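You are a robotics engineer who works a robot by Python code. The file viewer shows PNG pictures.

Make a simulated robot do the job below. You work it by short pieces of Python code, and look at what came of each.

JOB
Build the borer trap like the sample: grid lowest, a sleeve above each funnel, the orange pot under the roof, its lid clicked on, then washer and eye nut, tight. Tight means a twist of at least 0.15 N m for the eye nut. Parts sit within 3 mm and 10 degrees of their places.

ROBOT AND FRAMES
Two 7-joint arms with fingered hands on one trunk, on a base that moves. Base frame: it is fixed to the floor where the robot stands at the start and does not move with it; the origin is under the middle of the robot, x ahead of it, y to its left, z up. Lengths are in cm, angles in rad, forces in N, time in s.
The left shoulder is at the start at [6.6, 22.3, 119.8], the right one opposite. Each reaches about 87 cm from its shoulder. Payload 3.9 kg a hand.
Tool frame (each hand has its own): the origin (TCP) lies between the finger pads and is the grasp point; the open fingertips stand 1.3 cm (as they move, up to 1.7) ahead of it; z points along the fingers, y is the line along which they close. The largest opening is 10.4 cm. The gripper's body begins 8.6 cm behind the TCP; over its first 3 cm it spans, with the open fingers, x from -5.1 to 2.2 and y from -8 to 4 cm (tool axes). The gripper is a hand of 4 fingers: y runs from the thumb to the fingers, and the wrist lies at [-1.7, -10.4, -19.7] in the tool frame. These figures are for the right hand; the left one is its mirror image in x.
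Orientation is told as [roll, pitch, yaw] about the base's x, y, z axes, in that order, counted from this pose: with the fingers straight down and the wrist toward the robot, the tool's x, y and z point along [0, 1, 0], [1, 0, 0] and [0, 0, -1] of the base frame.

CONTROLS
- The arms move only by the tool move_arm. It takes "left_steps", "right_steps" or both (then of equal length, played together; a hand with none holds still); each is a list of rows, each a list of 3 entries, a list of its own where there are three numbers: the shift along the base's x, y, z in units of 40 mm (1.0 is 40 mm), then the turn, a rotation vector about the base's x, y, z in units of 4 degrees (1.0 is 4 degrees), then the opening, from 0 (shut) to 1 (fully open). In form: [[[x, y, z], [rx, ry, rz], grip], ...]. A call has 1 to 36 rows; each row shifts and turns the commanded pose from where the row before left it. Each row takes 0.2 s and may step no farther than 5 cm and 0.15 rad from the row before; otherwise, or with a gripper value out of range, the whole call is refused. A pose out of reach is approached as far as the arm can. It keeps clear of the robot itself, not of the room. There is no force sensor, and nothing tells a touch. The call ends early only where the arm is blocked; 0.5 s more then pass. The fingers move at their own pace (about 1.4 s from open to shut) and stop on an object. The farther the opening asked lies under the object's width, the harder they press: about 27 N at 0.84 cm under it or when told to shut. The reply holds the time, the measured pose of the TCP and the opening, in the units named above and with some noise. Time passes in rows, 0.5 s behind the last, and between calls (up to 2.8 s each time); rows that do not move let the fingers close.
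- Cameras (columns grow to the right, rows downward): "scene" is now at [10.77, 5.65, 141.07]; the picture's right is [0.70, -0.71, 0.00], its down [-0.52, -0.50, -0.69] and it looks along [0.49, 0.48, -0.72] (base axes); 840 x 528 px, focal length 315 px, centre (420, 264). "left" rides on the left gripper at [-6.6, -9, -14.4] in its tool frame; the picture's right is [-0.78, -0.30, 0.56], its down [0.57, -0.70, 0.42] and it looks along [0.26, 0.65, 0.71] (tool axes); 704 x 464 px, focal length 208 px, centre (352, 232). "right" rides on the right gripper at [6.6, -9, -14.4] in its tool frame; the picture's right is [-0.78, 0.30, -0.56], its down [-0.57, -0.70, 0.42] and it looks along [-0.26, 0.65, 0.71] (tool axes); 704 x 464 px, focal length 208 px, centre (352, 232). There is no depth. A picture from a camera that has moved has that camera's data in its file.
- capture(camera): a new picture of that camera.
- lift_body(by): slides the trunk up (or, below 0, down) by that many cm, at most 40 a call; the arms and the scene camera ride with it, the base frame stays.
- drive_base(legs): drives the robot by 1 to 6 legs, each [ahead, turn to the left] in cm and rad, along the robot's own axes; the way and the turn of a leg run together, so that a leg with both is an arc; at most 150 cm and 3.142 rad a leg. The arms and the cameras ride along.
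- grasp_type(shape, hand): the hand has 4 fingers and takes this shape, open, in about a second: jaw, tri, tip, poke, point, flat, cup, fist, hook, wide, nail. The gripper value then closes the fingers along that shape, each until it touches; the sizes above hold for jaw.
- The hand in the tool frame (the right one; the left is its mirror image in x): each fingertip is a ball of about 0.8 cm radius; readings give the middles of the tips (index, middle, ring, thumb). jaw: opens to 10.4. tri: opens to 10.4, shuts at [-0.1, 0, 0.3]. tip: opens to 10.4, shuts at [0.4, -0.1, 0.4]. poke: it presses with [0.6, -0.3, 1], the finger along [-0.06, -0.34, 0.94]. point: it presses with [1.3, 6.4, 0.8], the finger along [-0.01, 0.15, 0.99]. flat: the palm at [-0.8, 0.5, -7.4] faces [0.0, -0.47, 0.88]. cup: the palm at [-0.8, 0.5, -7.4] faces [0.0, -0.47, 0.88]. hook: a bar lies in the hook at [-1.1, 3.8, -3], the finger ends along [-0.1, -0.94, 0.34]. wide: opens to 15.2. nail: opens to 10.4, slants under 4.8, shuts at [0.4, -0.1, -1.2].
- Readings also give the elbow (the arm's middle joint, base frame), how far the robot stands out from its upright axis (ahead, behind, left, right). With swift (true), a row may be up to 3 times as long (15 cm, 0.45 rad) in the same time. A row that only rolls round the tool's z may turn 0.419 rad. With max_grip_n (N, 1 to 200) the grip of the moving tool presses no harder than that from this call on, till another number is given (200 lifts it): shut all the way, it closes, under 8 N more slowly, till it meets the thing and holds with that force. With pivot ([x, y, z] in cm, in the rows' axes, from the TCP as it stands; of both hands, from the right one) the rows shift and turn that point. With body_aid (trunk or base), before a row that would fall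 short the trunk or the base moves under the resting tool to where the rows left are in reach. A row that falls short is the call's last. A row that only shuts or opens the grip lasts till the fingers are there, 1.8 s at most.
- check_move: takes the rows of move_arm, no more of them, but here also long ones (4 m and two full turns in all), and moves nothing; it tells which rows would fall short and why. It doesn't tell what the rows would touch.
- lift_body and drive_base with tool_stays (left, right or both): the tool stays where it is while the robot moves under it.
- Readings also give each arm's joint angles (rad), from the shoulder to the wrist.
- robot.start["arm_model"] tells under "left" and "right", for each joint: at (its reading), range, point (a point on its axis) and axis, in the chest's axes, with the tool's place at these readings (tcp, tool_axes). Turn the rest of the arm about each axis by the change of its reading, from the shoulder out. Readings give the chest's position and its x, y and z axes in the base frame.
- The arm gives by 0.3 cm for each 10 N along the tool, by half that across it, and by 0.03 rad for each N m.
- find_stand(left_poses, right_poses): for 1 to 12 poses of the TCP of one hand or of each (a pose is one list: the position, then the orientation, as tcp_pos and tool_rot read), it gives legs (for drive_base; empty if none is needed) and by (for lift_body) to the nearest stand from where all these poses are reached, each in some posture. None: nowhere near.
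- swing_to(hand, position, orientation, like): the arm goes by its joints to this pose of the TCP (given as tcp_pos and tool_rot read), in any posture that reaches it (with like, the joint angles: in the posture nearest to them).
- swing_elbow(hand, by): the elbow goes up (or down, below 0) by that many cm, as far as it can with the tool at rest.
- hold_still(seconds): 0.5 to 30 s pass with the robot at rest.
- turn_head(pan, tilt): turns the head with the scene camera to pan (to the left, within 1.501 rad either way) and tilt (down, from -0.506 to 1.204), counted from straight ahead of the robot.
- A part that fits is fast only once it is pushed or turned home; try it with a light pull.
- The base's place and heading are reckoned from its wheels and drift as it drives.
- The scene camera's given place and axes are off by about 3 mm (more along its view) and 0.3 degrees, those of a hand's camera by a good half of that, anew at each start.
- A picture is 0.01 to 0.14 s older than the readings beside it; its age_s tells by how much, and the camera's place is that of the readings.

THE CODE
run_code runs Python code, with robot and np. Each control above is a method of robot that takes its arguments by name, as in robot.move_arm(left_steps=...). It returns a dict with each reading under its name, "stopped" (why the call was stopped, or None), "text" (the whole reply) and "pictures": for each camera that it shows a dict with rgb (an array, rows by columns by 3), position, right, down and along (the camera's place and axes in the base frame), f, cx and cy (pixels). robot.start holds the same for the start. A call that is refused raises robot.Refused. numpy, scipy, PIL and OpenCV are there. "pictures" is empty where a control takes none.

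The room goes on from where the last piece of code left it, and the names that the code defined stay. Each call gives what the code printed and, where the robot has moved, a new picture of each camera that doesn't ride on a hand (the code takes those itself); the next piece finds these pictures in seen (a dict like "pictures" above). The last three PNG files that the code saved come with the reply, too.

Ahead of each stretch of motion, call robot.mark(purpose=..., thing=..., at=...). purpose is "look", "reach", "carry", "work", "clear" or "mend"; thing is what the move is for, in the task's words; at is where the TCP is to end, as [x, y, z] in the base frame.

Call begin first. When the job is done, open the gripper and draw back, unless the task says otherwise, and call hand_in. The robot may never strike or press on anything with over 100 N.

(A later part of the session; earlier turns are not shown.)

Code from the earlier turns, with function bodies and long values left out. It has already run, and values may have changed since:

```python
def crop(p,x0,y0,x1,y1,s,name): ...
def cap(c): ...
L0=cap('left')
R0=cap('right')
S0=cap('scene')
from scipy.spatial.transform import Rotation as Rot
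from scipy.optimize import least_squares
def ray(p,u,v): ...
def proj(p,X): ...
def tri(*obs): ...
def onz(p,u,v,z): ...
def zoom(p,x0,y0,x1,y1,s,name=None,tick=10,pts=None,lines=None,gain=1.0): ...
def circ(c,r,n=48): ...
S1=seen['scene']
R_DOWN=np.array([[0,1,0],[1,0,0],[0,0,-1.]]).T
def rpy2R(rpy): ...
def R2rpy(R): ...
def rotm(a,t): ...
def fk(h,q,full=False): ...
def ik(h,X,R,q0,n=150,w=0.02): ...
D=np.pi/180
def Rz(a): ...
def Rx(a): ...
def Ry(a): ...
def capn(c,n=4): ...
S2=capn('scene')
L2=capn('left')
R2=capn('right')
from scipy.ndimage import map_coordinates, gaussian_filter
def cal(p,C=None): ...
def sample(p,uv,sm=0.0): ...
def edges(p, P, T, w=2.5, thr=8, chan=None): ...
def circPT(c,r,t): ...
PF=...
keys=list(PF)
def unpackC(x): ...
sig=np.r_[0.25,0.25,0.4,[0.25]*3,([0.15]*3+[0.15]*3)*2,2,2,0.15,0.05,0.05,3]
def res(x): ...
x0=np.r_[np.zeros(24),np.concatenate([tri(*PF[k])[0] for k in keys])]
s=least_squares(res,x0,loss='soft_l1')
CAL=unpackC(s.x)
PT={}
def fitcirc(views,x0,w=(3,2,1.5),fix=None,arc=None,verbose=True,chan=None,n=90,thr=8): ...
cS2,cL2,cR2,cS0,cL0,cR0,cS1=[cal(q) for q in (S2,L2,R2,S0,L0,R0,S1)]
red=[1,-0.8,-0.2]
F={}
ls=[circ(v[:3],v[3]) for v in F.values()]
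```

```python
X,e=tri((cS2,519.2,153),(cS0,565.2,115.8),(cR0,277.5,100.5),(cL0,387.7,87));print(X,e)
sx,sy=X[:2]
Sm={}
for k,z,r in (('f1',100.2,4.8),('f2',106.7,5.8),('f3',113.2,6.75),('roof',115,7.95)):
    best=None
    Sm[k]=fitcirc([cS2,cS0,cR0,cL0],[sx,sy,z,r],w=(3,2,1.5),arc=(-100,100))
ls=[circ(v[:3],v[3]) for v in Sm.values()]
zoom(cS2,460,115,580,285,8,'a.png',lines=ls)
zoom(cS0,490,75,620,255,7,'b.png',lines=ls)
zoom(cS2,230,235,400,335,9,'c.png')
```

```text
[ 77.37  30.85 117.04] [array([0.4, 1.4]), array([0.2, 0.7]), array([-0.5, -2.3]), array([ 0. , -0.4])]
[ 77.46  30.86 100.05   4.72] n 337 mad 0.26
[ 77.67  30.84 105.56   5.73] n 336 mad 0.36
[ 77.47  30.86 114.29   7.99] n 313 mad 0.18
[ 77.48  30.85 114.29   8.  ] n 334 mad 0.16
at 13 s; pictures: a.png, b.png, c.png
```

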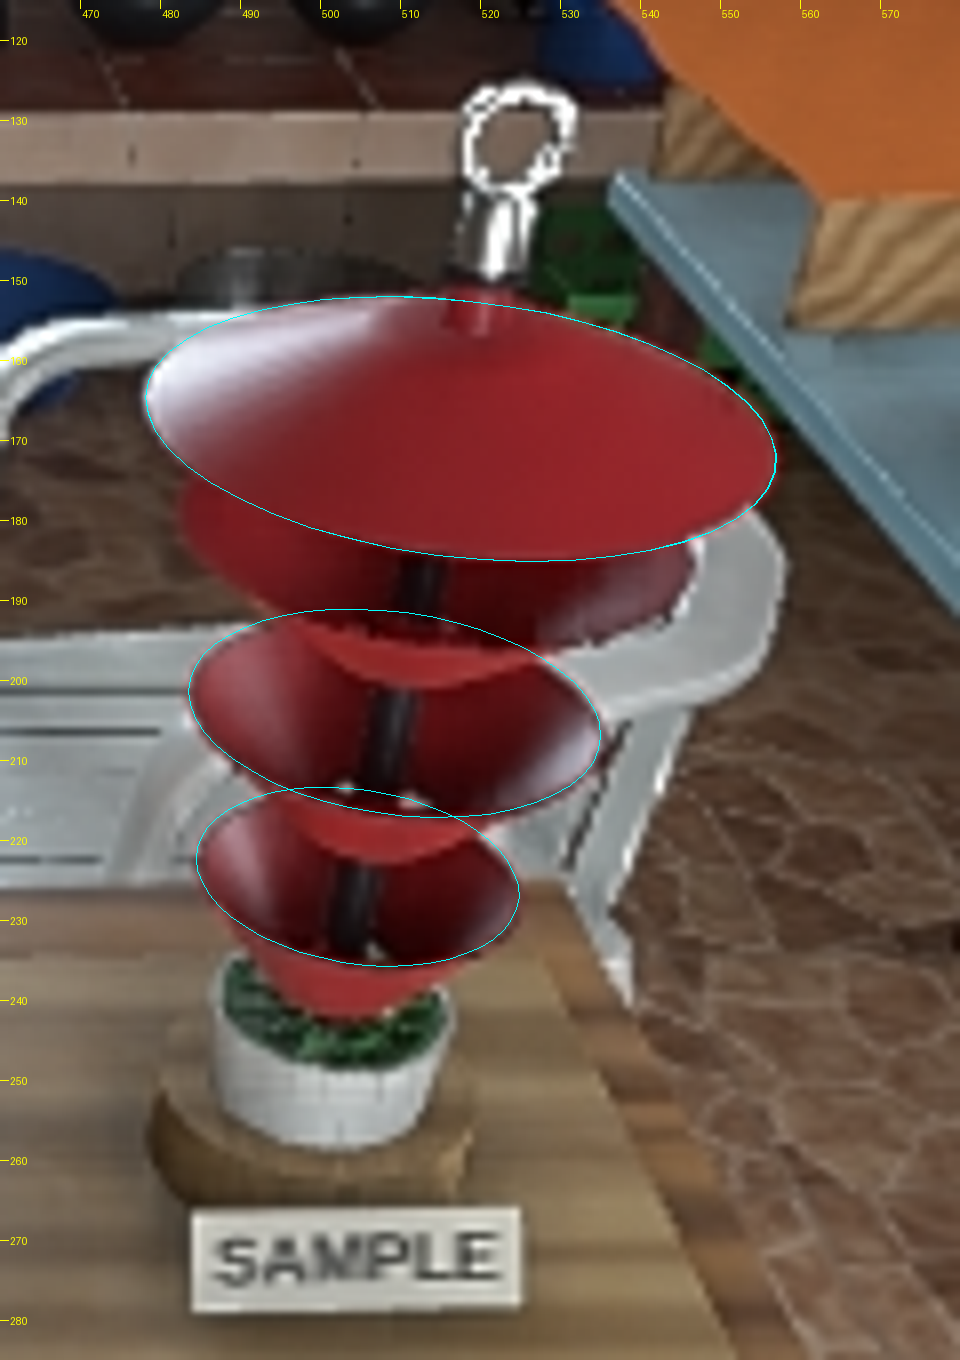

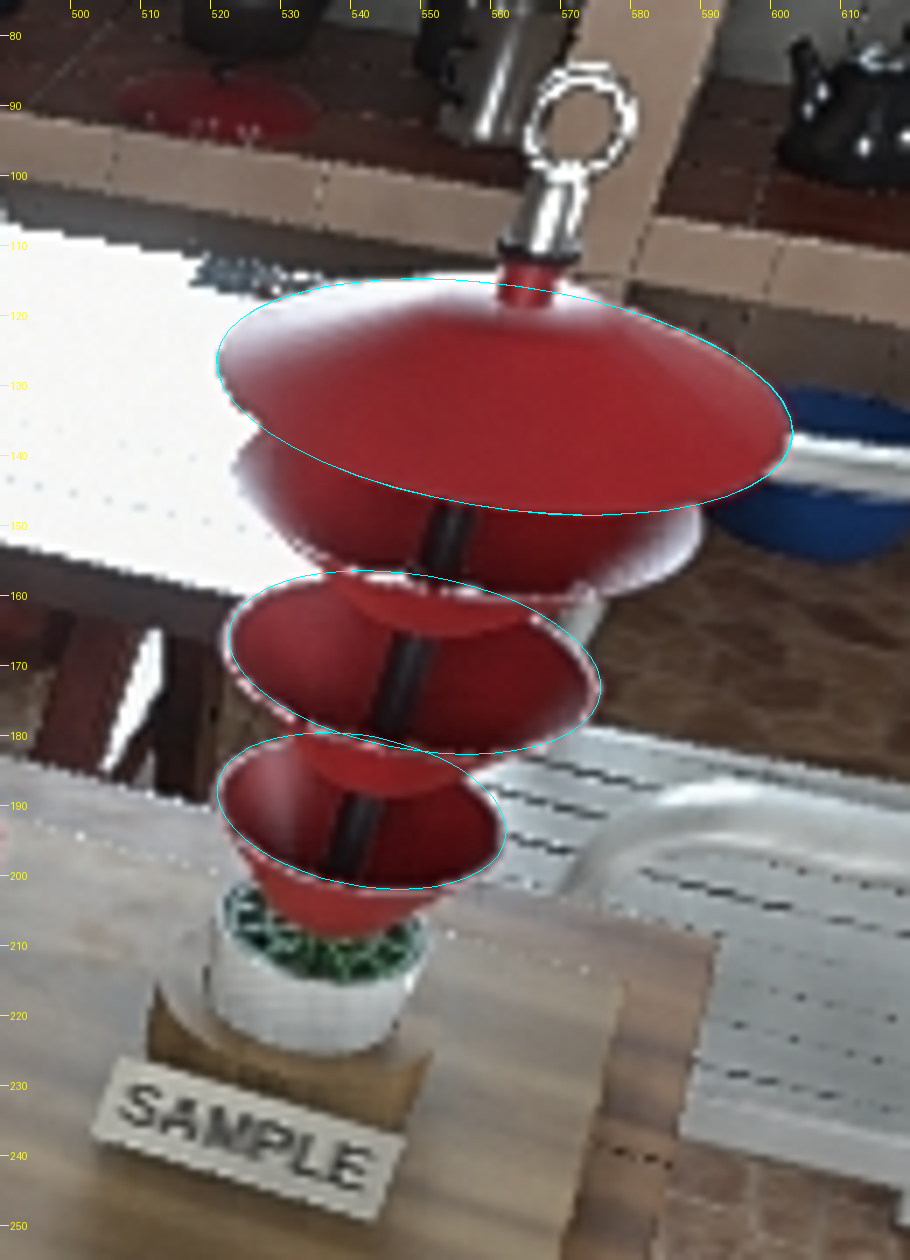

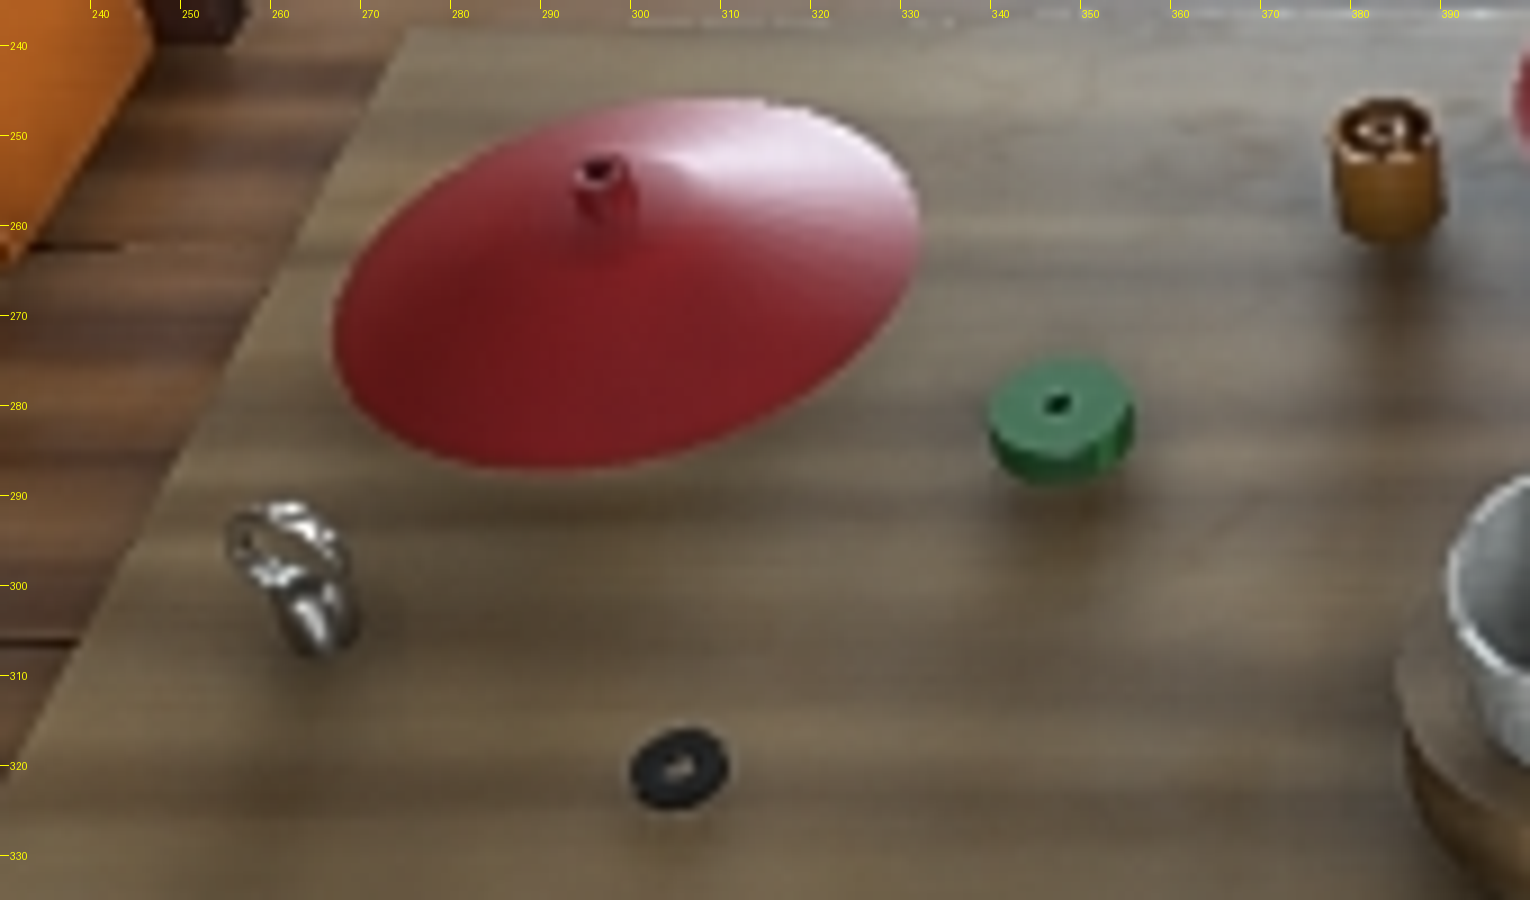

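```python
robot.mark(purpose="reach",thing="grid",at=[55.8,26.6,90.5])
r=robot.grasp_type(shape="tip",hand="right")
robot.mark(purpose="reach",thing="small funnel",at=[28,73,92.2])
r=robot.grasp_type(shape="tri",hand="left")
print(r['text'])
ST=r
a=capn('right',1);b=capn('left',1)
zoom(a,250,130,550,420,4,'a.png',tick=20,gain=1.4)
zoom(b,150,130,450,420,4,'b.png',tick=20,gain=1.4)
```

```text
clock: 14.8
left_tcp_pos: [18.95, 86.75, 126.56]
left_tool_rot: [0.0, 0.001, 0.266]
left_gripper_width: 10.37
left_shape: tri
left_fingertips: [[-1.16, 5.92, 0.34], [1.13, 5.95, 0.41], [2.92, -0.7, -4.84], [0.06, -6.07, 0.12]]
left_joint angles: [-0.206, 1.363, 1.197, 2.049, 1.648, -1.929, 0.276]
left_elbow: [-10.1, 80.44, 116.63]
right_tcp_pos: [37.87, 48.4, 130.01]
right_tool_rot: [0.0, 0.0, 0.266]
right_gripper_width: 9.8
right_shape: tip
right_fingertips: [[1.21, 5.81, 0.29], [-1.08, -0.4, -4.56], [-3.02, -0.67, -5.34], [0.04, -6.01, 0.1]]
right_joint angles: [1.967, 0.668, -0.895, 1.559, -1.744, 1.916, -1.883]
right_elbow: [37.43, 13.86, 136.73]
trunk travel left (down, up): [-65.0, 29.0]
robot x, y, heading: [-1.3, 29.63, 0.266]
stands out: [49.8, 24.2, 57.1, 32.7]
chest position: [-1.77, 29.73, 119.78]
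chest axes: [[0.9649, 0.2627, -0.0001], [-0.2627, 0.9649, -0.0002], [0.0, 0.0002, 1.0]]
head pan, tilt: [0.0, 0.719]
at 15 s; pictures: scene, a.png, b.png
```

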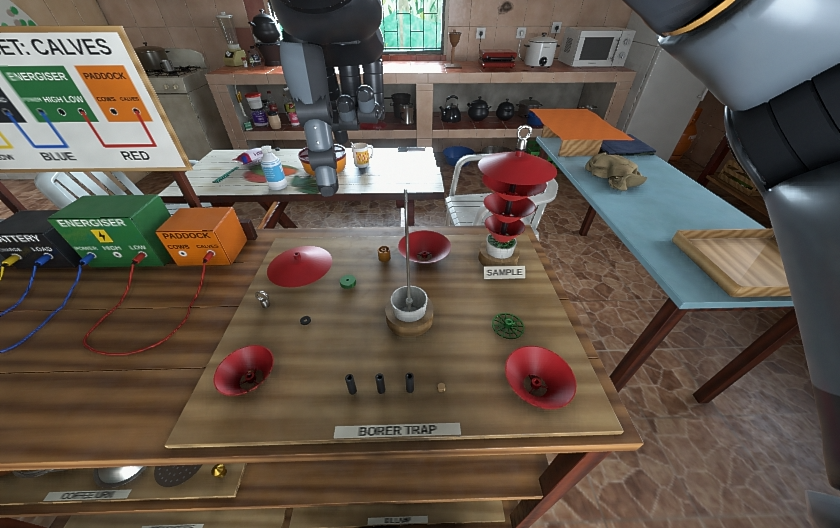

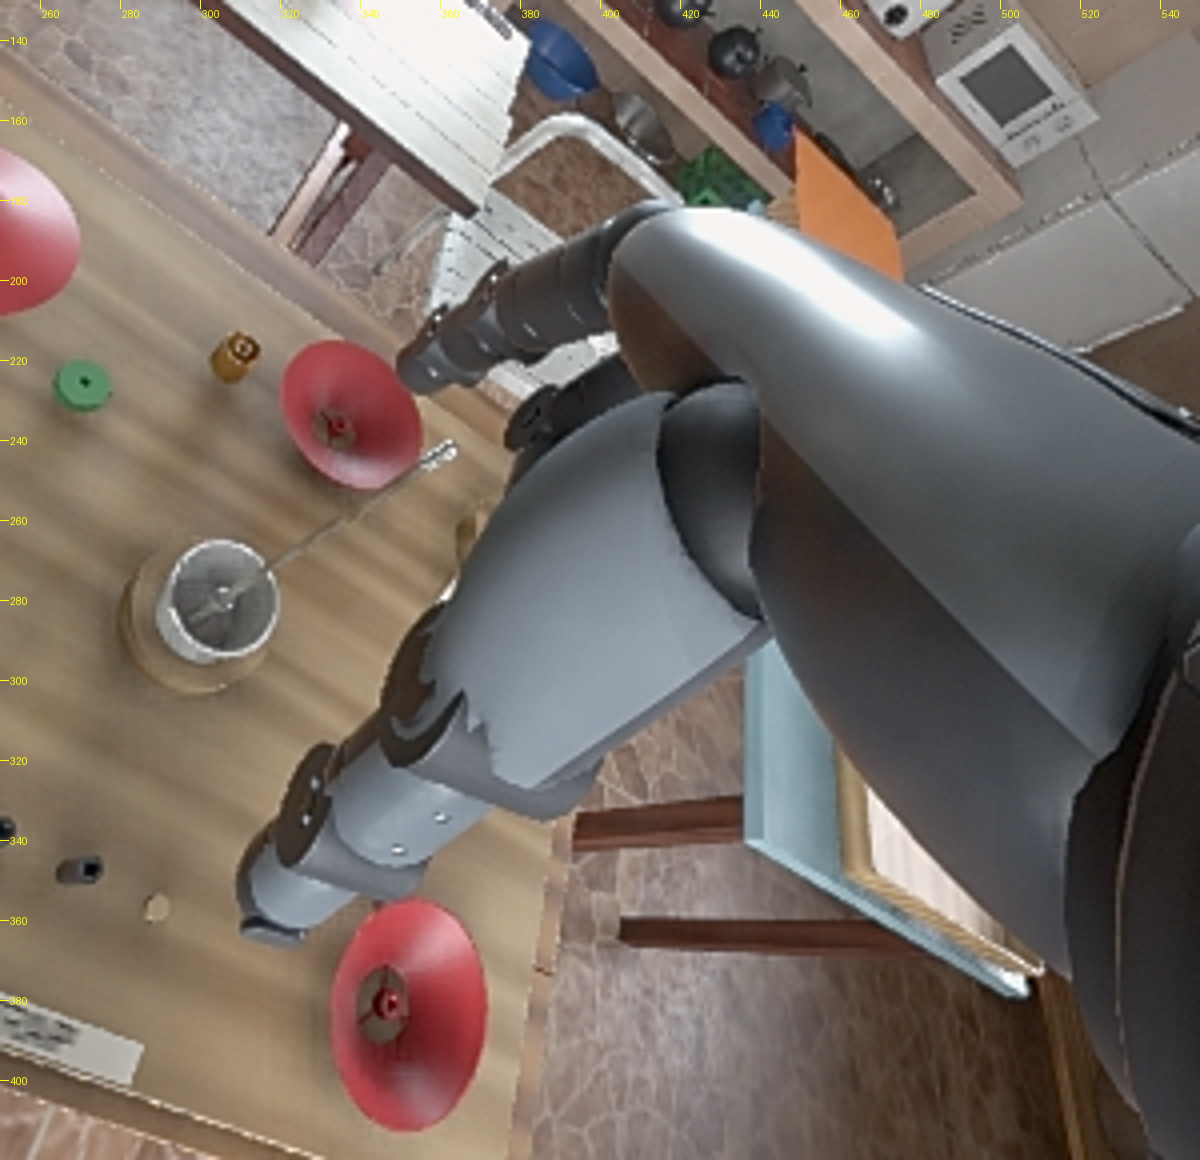

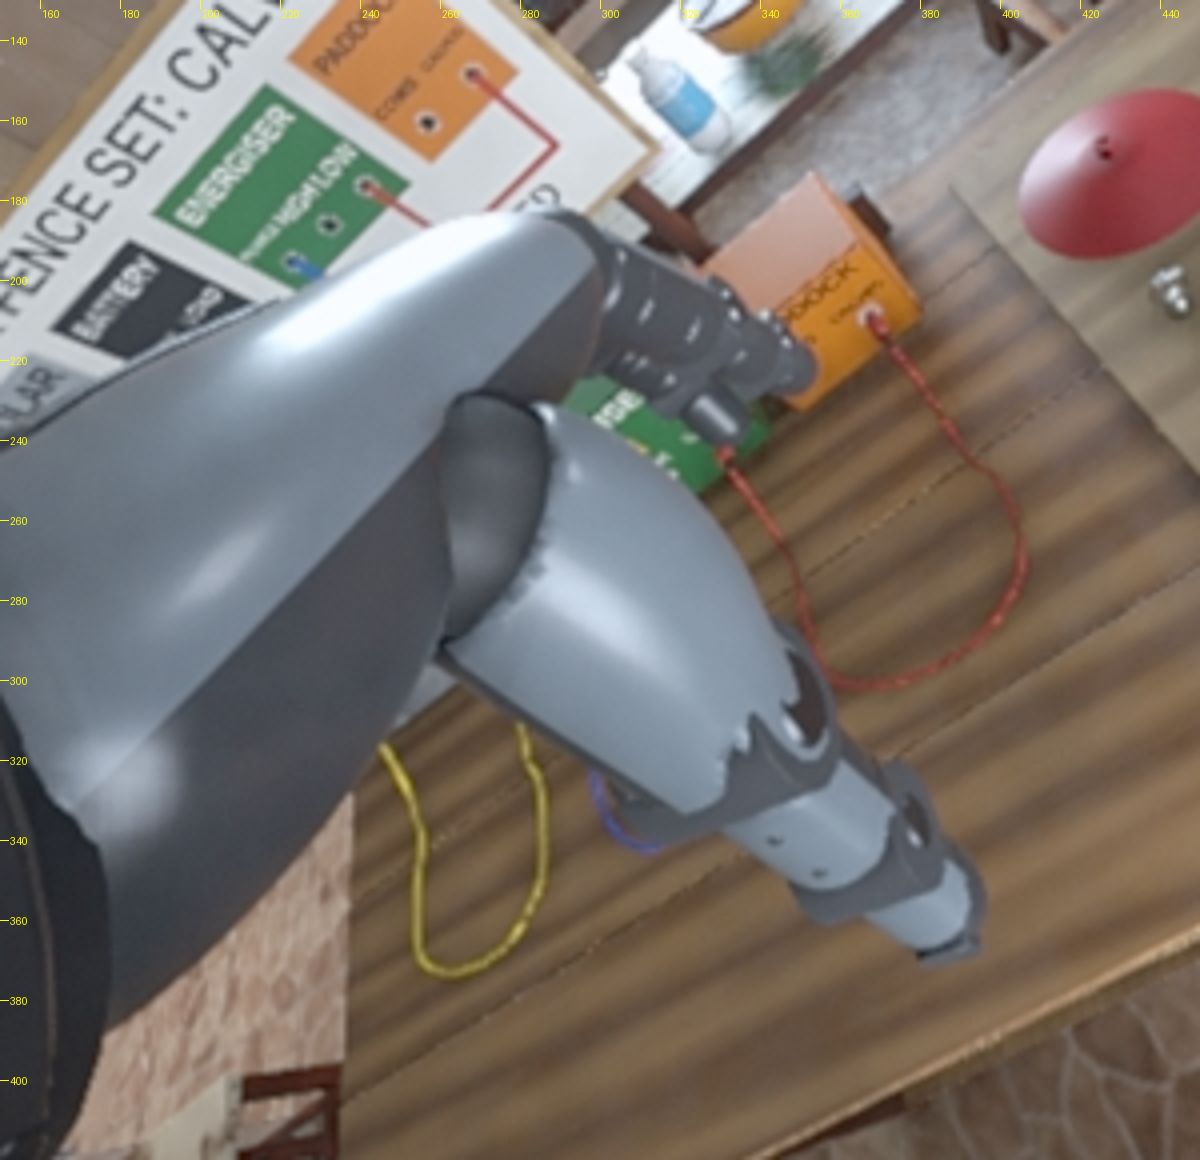

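```python
HEAD=0.266
def upd(r):
    global ST
    if 'left_tcp_pos' in r: ST=r
    return r
def pose(h): return np.array(ST[h+'_tcp_pos'],float),rpy2R(ST[h+'_tool_rot'])
def tochest(X,R):
    C=np.array(ST['chest axes']).T;return C.T@(np.array(X)-ST['chest position']),C.T@R
def fromchest(X): return np.array(ST['chest axes']).T@X+ST['chest position']
def ikb(h,X,R,q0=None):
    x,r=tochest(X,R);q,e,m,el=ik(h,x,r,ST[h+'_joint angles'] if q0 is None else q0);return q,round(e,2),round(m,2),fromchest(el)
CMD={h:pose(h) for h in ('left','right')};GR={'left':1.0,'right':1.0}
def plan(h,wps,v=4.0,w=0.12,n=None,round_=0.25,ease=2):
    # wps: list of (X,R,grip); returns dense poses
    X0,R0_=CMD[h];Xs=[X0];Rs=[R0_];Gs=[GR[h]]
    for X,R,g in wps:
        Xs.append(np.array(X,float));Rs.append(Rs[-1] if R is None else R);Gs.append(Gs[-1] if g is None else g)
    rv=np.array([Rot.from_matrix(R@R0_.T).as_rotvec() for R in Rs]);Q=np.c_[np.array(Xs),rv,Gs]
    pts=[Q[0]]
    for i in range(1,len(Q)-1):
        a=Q[i]+(Q[i-1]-Q[i])*round_;b=Q[i]+(Q[i+1]-Q[i])*round_
        for t in np.linspace(0,1,9): pts.append((1-t)**2*a+2*t*(1-t)*Q[i]+t*t*b)
    pts.append(Q[-1]);pts=np.array(pts)
    c=np.maximum(np.linalg.norm(np.diff(pts[:,:3],axis=0),axis=1)/v,np.linalg.norm(np.diff(pts[:,3:6],axis=0),axis=1)/w)+1e-6
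    s=np.r_[0,np.cumsum(c)];L=s[-1]
    def prof(n): 
        k=np.arange(n);return np.minimum(1,np.minimum(k+1,n-k)/(ease+1))
    if n is None:
        n=1
        while prof(n).sum()<L: n+=1
    u=np.cumsum(prof(n));u=u/u[-1]*L
    P=np.stack([np.interp(u,s,pts[:,j]) for j in range(7)],1)
    return [(p[:3],Rot.from_rotvec(p[3:6]).as_matrix()@R0_,float(np.clip(p[6],0,1))) for p in P]
def rows(h,ps):
    X,R=CMD[h];out=[]
    for x,r,g in ps:
        out.append([((x-X)/4).tolist(),(Rot.from_matrix(r@R.T).as_rotvec()/(4*D)).tolist(),g]);X,R=x,r
    return out
def both(left,right,**k):
    d={h:w for h,w in (('left',left),('right',right)) if w}
    n=max(len(plan(h,w,**k)) for h,w in d.items());k=dict(k);k['n']=k.get('n') or n
    return {h:plan(h,w,**k) for h,w in d.items()}
def check(left=None,right=None,**k):
    P=both(left,right,**k);print('rows',[len(p) for p in P.values()])
    print(robot.check_move(**{h+'_steps':rows(h,p) for h,p in P.items()})['text'])
def run(P,force=None,quiet=False):
    kw={h+'_steps':rows(h,p) for h,p in P.items()}
    if force: kw['max_grip_n']=force
    r=upd(robot.move_arm(**kw))
    for h,p in P.items():
        CMD[h]=p[-1][:2];GR[h]=p[-1][2];X,R=pose(h)
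        if r['stopped']: CMD[h]=(X,R)
        if not quiet: print(h,'X',X,'err',X-p[-1][0],'rot err deg',Rot.from_matrix(R@p[-1][1].T).as_rotvec()/D,'w',r[h+'_gripper_width'],'\n tips',r[h+'_fingertips'],'q',r[h+'_joint angles'],'elbow',r[h+'_elbow'])
    if r['stopped']: print('STOPPED',r['stopped'],r['text'])
    return r
def go(left=None,right=None,force=None,quiet=False,**k): return run(both(left,right,**k),force,quiet)
def grip(h,g,force=None): return run({h:[(CMD[h][0],CMD[h][1],g)]},force)
def RP(h,yaw,th): return Rz(HEAD+yaw*D)@Rx((th if h=='right' else -th)*D)@R_DOWN
def RA(yaw,al): return Rz(HEAD+yaw*D)@Ry(-al*D)@R_DOWN
for yaw in (-15,-30,-45,-60,-75):
    R=RA(yaw,33);a=HEAD+yaw*D;u=np.array([np.cos(a),np.sin(a),0])
    for c in ([31.1,70.1,92.3],[52.4,46.9,124],[52.4,46.9,99.5]):
        print(yaw,c,*ikb('left',np.array(c)-4.3*u,R))
for yaw in (-30,-15,0):
    print(yaw,*ikb('right',[55.8,26.6,90.4],RP('right',yaw,30)))
# knuckles of the curled fingers
Sx=cal(dict(seen['scene'],cam='scene'));X,R=pose('right')
zoom(Sx,280,50,420,210,8,'a.png',gain=1.5,pts=[X+R@np.array(t) for t in ST['right_fingertips']])
```

```text
-15 [31.1, 70.1, 92.3] [-0.83  0.25  0.27  2.51  1.01 -0.72 -0.55] 7.85 0.0 [-22.59  52.89  99.62]
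-15 [52.4, 46.9, 124] [-0.61  2.43  1.02  2.35  0.81 -0.82  1.76] 0.0 0.14 [  4.08  73.12 139.85]
-15 [52.4, 46.9, 99.5] [ 0.19  0.5  -0.76  2.28 -0.33 -1.1   0.83] 0.0 0.23 [ 3.76 66.49 94.35]
-30 [31.1, 70.1, 92.3] [-0.64  0.27  0.5   2.47  1.43 -1.05 -0.82] 0.0 0.04 [-18.71  56.33  96.65]
-30 [52.4, 46.9, 124] [-0.52  2.32  0.83  2.31  0.73 -0.43  1.61] 0.0 0.2 [  1.46  74.9  138.53]
-30 [52.4, 46.9, 99.5] [ 0.3   0.89 -0.76  2.32  0.   -0.79  0.9 ] 0.0 0.2 [  3.5   75.58 101.72]
-45 [31.1, 70.1, 92.3] [-0.52  0.47  0.57  2.28  1.73 -1.21 -0.98] 0.0 0.24 [-16.84  62.89  97.32]
-45 [52.4, 46.9, 124] [-0.15  2.53  0.51  2.24  2.14  0.04  0.33] 0.0 0.04 [ -0.14  69.49 143.7 ]
-45 [52.4, 46.9, 99.5] [ 0.32  1.01 -0.66  2.28  0.51 -0.53  0.51] 0.0 0.23 [  2.91  77.9  104.89]
-60 [31.1, 70.1, 92.3] [-0.4   0.69  0.52  2.06  1.96 -1.35 -1.14] 0.0 0.46 [-14.28  69.35  99.66]
-60 [52.4, 46.9, 124] [ 0.85  1.13 -0.29  2.16  1.62 -0.91  0.07] 0.0 0.36 [ 11.09  80.01 115.87]
-60 [52.4, 46.9, 99.5] [ 0.3   0.83 -0.37  2.17  1.28 -0.75 -0.31] 0.0 0.34 [  4.2   75.09 101.29]
-75 [31.1, 70.1, 92.3] [-0.25  0.91  0.38  1.83  2.16 -1.49 -1.31] 0.0 0.52 [-10.4   74.78 102.95]
-75 [52.4, 46.9, 124] [ 0.89  0.91 -0.18  1.91  1.85 -1.18 -0.31] 0.0 0.6 [ 15.55  77.13 113.08]
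-75 [52.4, 46.9, 99.5] [ 0.42  0.73 -0.28  1.94  1.67 -1.03 -0.72] 0.0 0.57 [  8.26  73.75 101.13]
-30 [ 0.76  1.39 -0.98  2.09 -2.49  0.89 -1.24] 0.0 0.38 [ 30.6  -11.78 117.89]
-15 [ 0.7   1.44 -0.95  1.98 -2.22  0.61 -1.69] 0.0 0.53 [ 29.39 -12.76 118.24]
0 [ 0.82  1.47 -1.18  1.83 -1.63  0.37 -2.42] 0.0 0.58 [ 29.92 -12.46 119.7 ]
at 15 s; pictures: a.png
```

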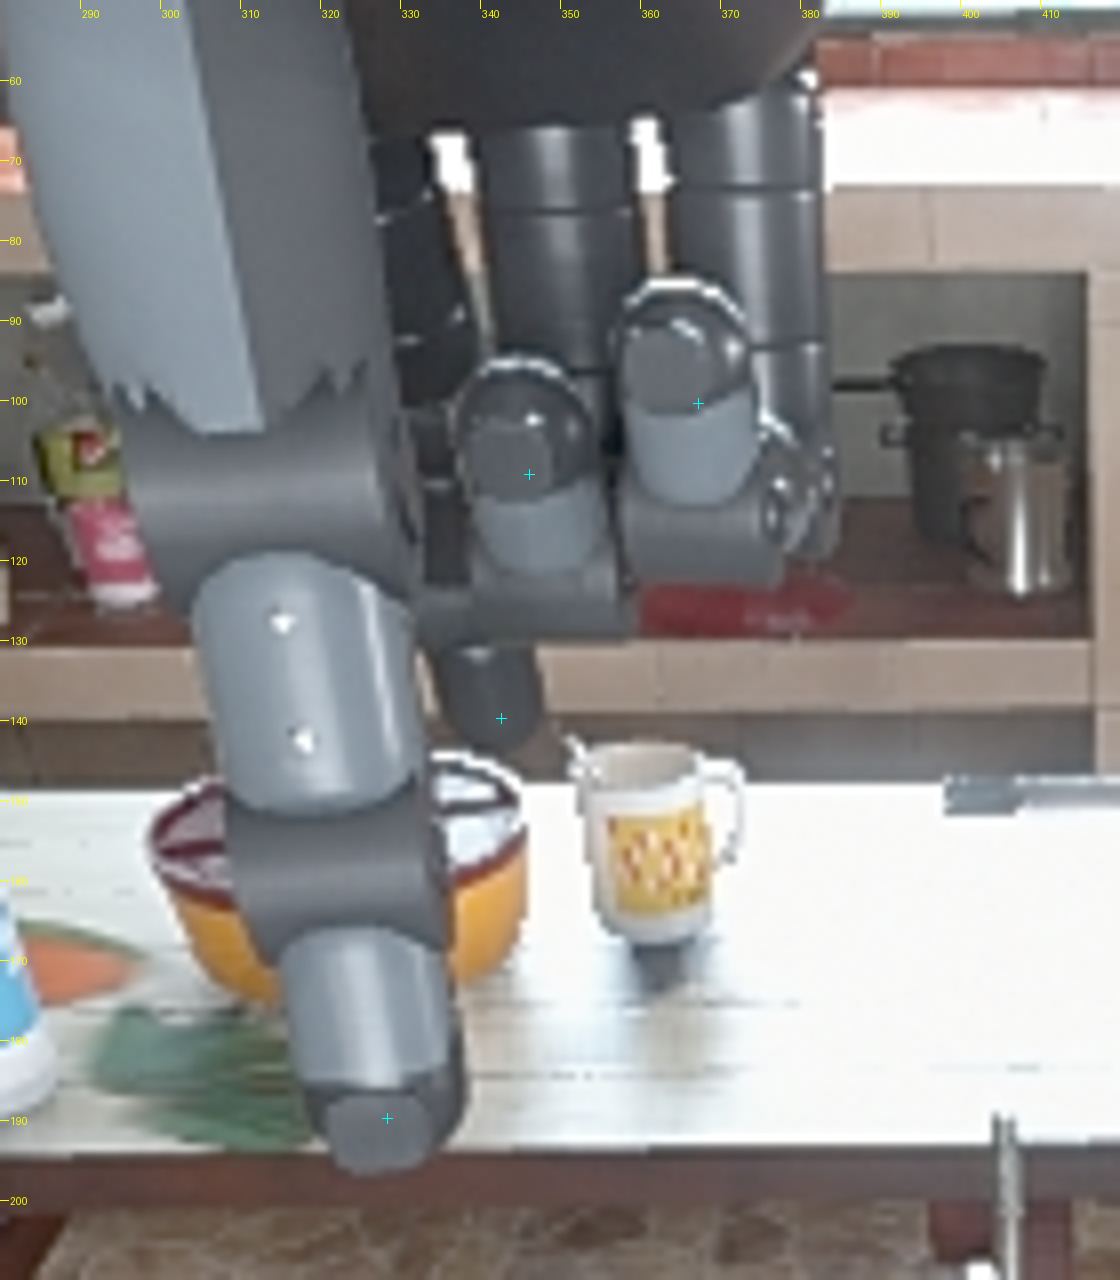

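```python
ROD=np.array([52.35,46.95,119.5])
def dirn(yaw): a=HEAD+yaw*D;return np.array([np.cos(a),np.sin(a),0])
UP=np.array([0,0,1.])
Rg=RP('right',-15,38)
Lobs=ROD-16*dirn(-70)+2.5*dirn(20)+UP*(-3)
wl=[(Lobs,RA(-70,33),0.3)]
wr=[([42,31,120],RP('right',-8,18),0.5),([55.0,25.5,96.0],Rg,0.3)]
print(Lobs)
check(wl,wr)
```

```text
[ 45.16  61.46 116.5 ]
rows [14, 14]
every row is in reach
left fingertips at the last pose, as now bent (base frame): [[47.2, 56.5, 119.4], [49.1, 57.7, 119.4], [45.8, 65.8, 120.2], [42.3, 65.5, 113.1]]
right fingertips at the last pose, as now bent (base frame): [[60.8, 26.7, 96.6], [54.7, 21.9, 98.9], [54.3, 19.9, 98.5], [49.0, 25.6, 96.0]]
at 15 s; pictures: scene
```

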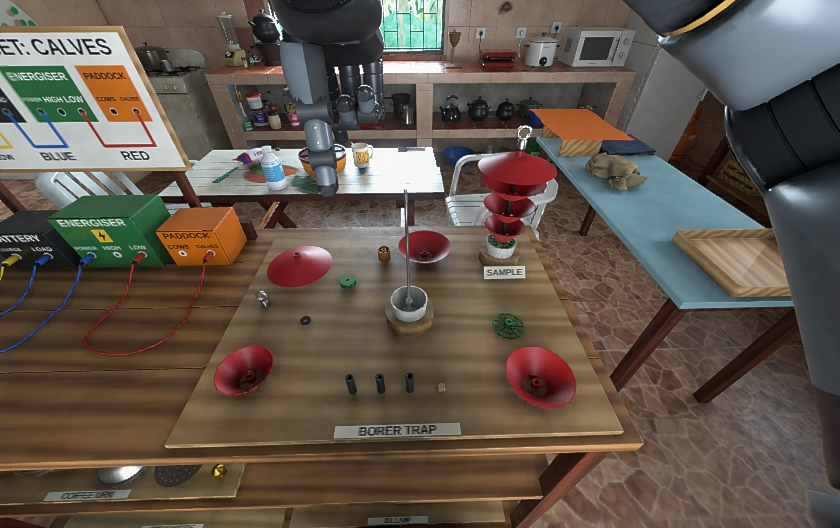

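```python
robot.mark(purpose="reach",thing="grid",at=[55.8,26.6,90.5])
r=go(wl,wr)
def snap(cams=('scene','left','right'),n=3):
    out=[]
    for c in cams:
        p=capn(c,n);p['ST']=ST;out.append(cal(p))
    return out
S3,L3,R3=snap()
def tips(h,st=None):
    st=st or ST;X=np.array(st[h+'_tcp_pos']);R=rpy2R(st[h+'_tool_rot']);return np.array([X+R@np.array(t) for t in st[h+'_fingertips']])
zoom(R3,0,0,704,464,2,'a.png',tick=20,pts=list(tips('right'))+list(PT.values()))
zoom(L3,0,0,704,464,2,'b.png',tick=20,pts=list(tips('left'))+list(PT.values()))
zoom(R3,270,230,400,360,9,'c.png',gain=1.3)
```

```text
left X [ 45.29  61.38 116.47] err [ 0.13 -0.08 -0.03] rot err deg [-0.15  0.01  0.04] w 2.91 
 tips [[-0.93, 2.05, 0.38], [1.12, 2.03, 0.32], [2.96, -0.74, -5.51], [0.05, -2.05, 0.1]] q [0.45, 1.176, 0.045, 1.993, 2.105, -1.1, -0.579] elbow [3.85, 81.17, 112.01]
right X [55.13 25.62 95.98] err [ 0.13  0.12 -0.02] rot err deg [-0.01  0.11  0.05] w 3.37 
 tips [[0.94, 2.3, 0.42], [-1.09, -0.34, -4.59], [-3.02, -0.67, -5.34], [0.01, -2.37, 0.19]] q [0.869, 1.637, -1.124, 2.047, -2.004, 0.396, -1.695] elbow [27.46, -14.08, 123.96]
at 18 s; pictures: scene, a.png, b.png, c.png
```

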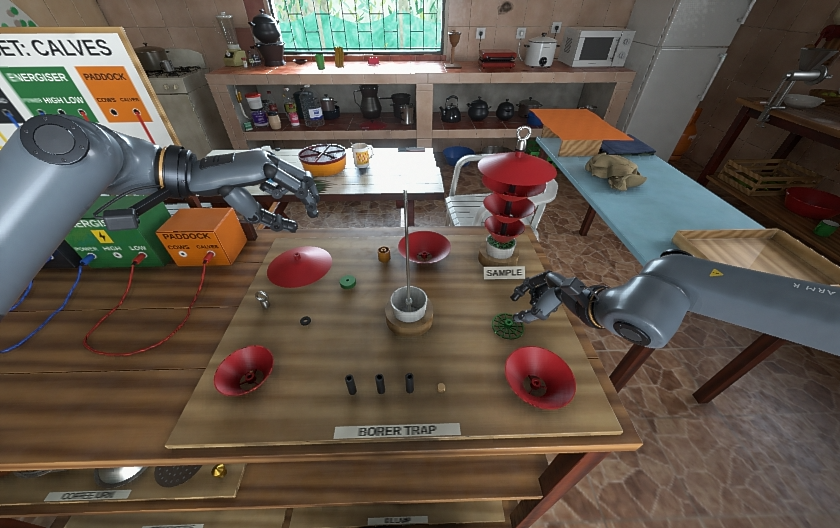

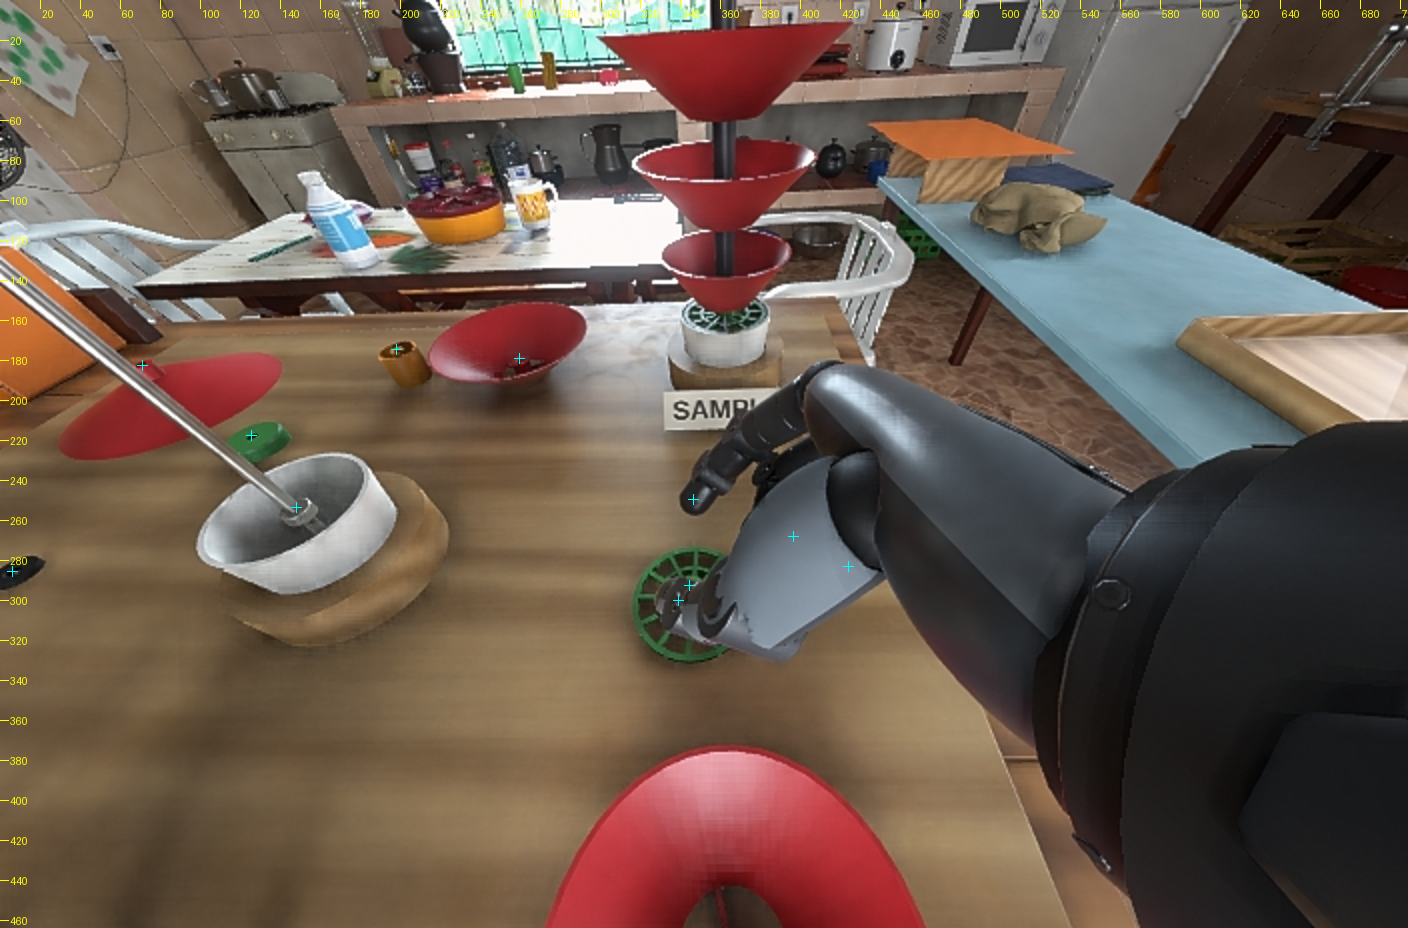

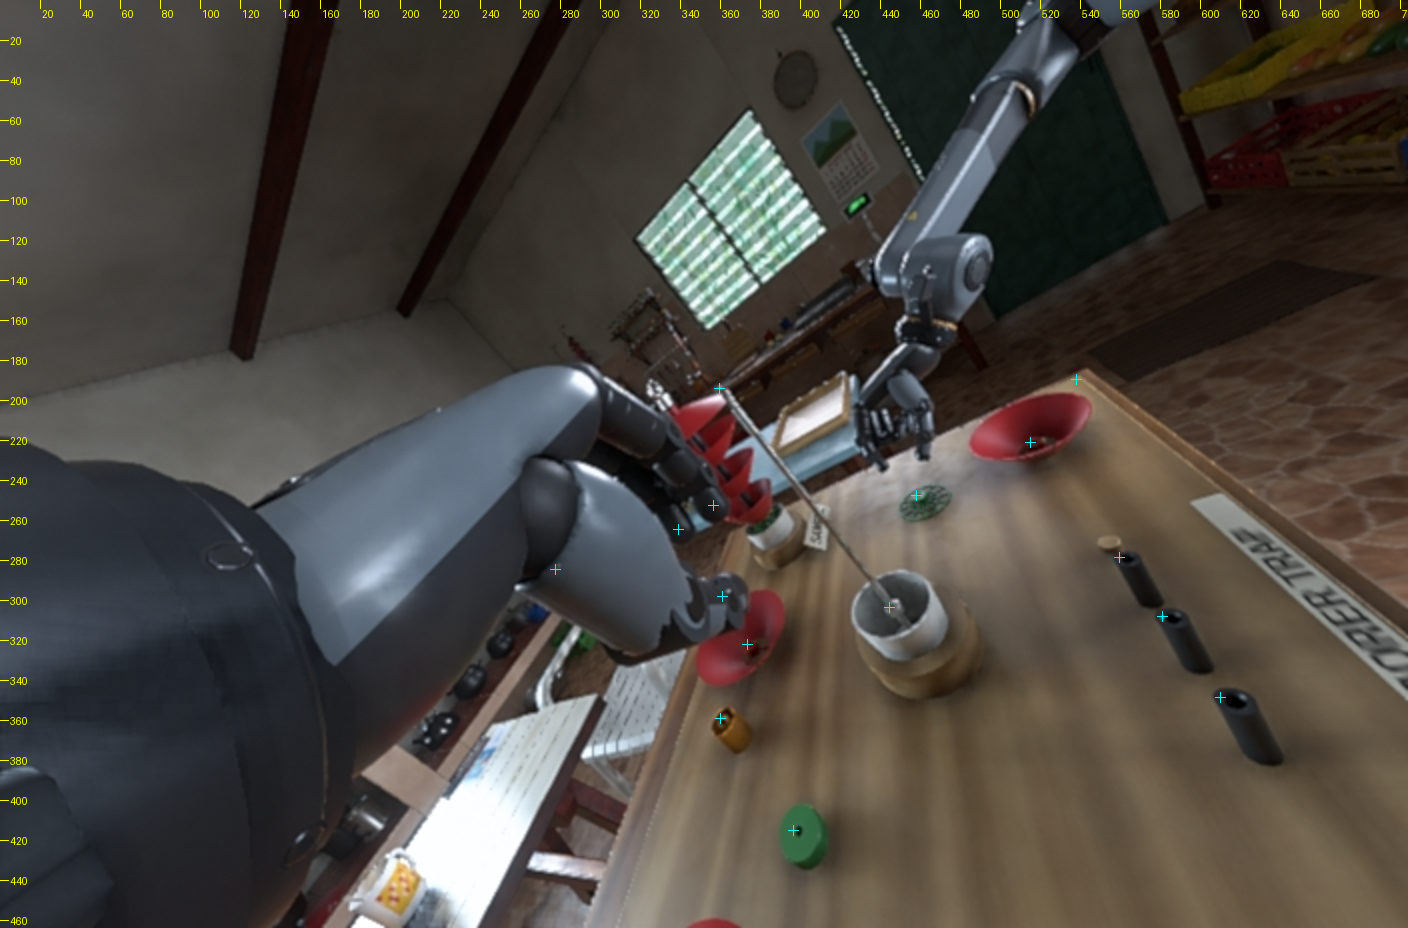

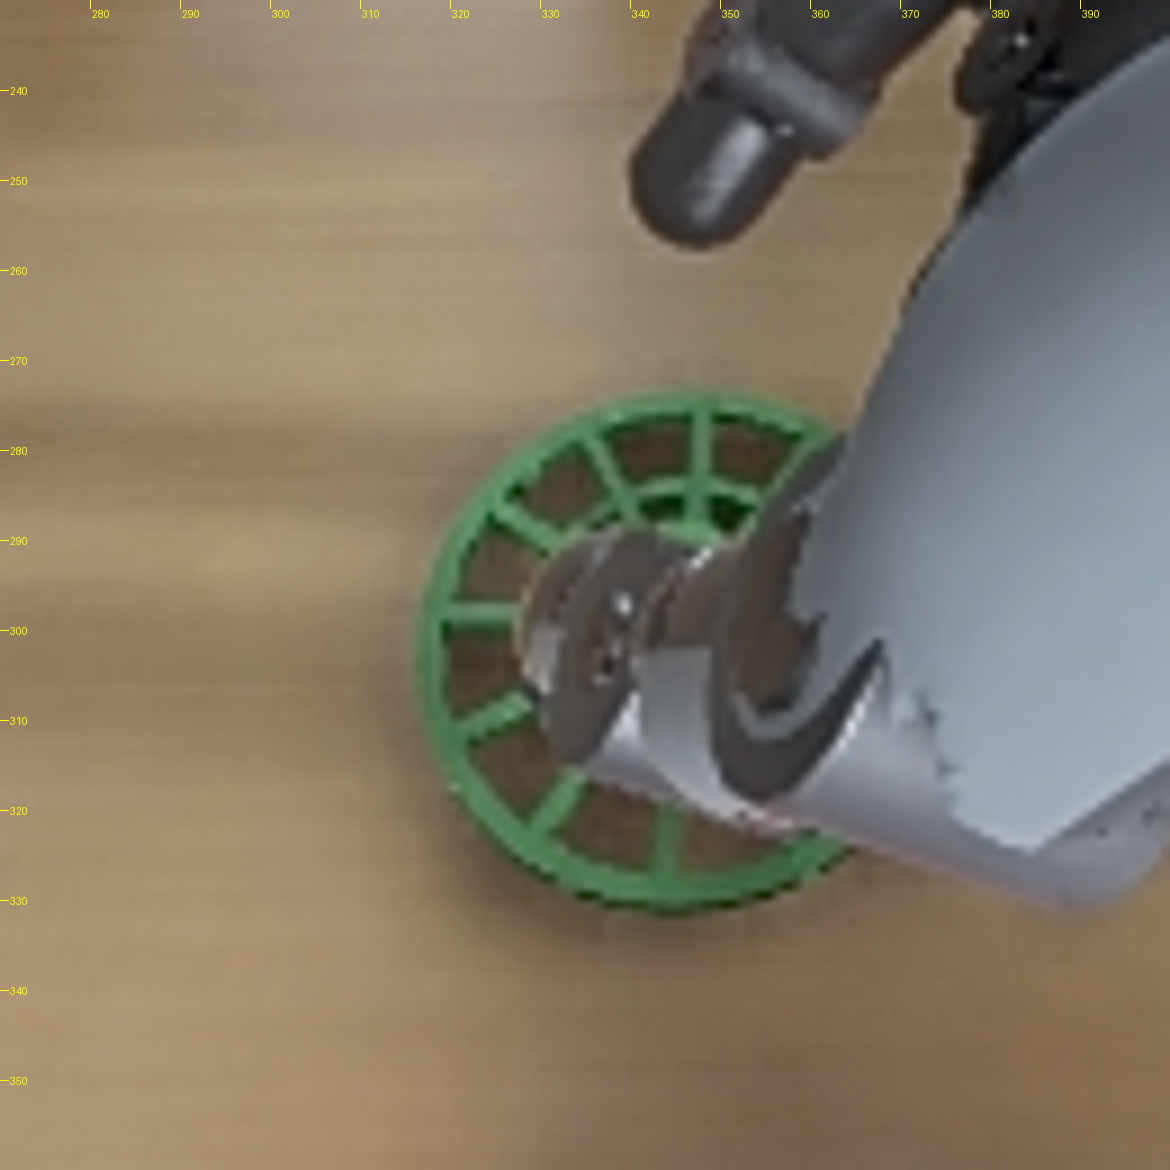

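```python
zoom(L3,330,170,660,440,5,'a.png',gain=1.3)
zoom(R3,0,130,310,330,5,'b.png',gain=1.2)
zoom(R3,290,0,440,220,6,'c.png',gain=1.2)
print(L3['position'],R3['position'],S3['position'],S2['position'],S3['along'],cS2['along'])
```

```text
[ 30.98  69.92 123.64] [ 46.24  22.04 111.3 ] [ 11.47  33.14 142.61] [ 11.3   33.26 141.77] [ 0.72  0.2  -0.66] [ 0.72  0.2  -0.66]
at 18 s; pictures: a.png, b.png, c.png
```

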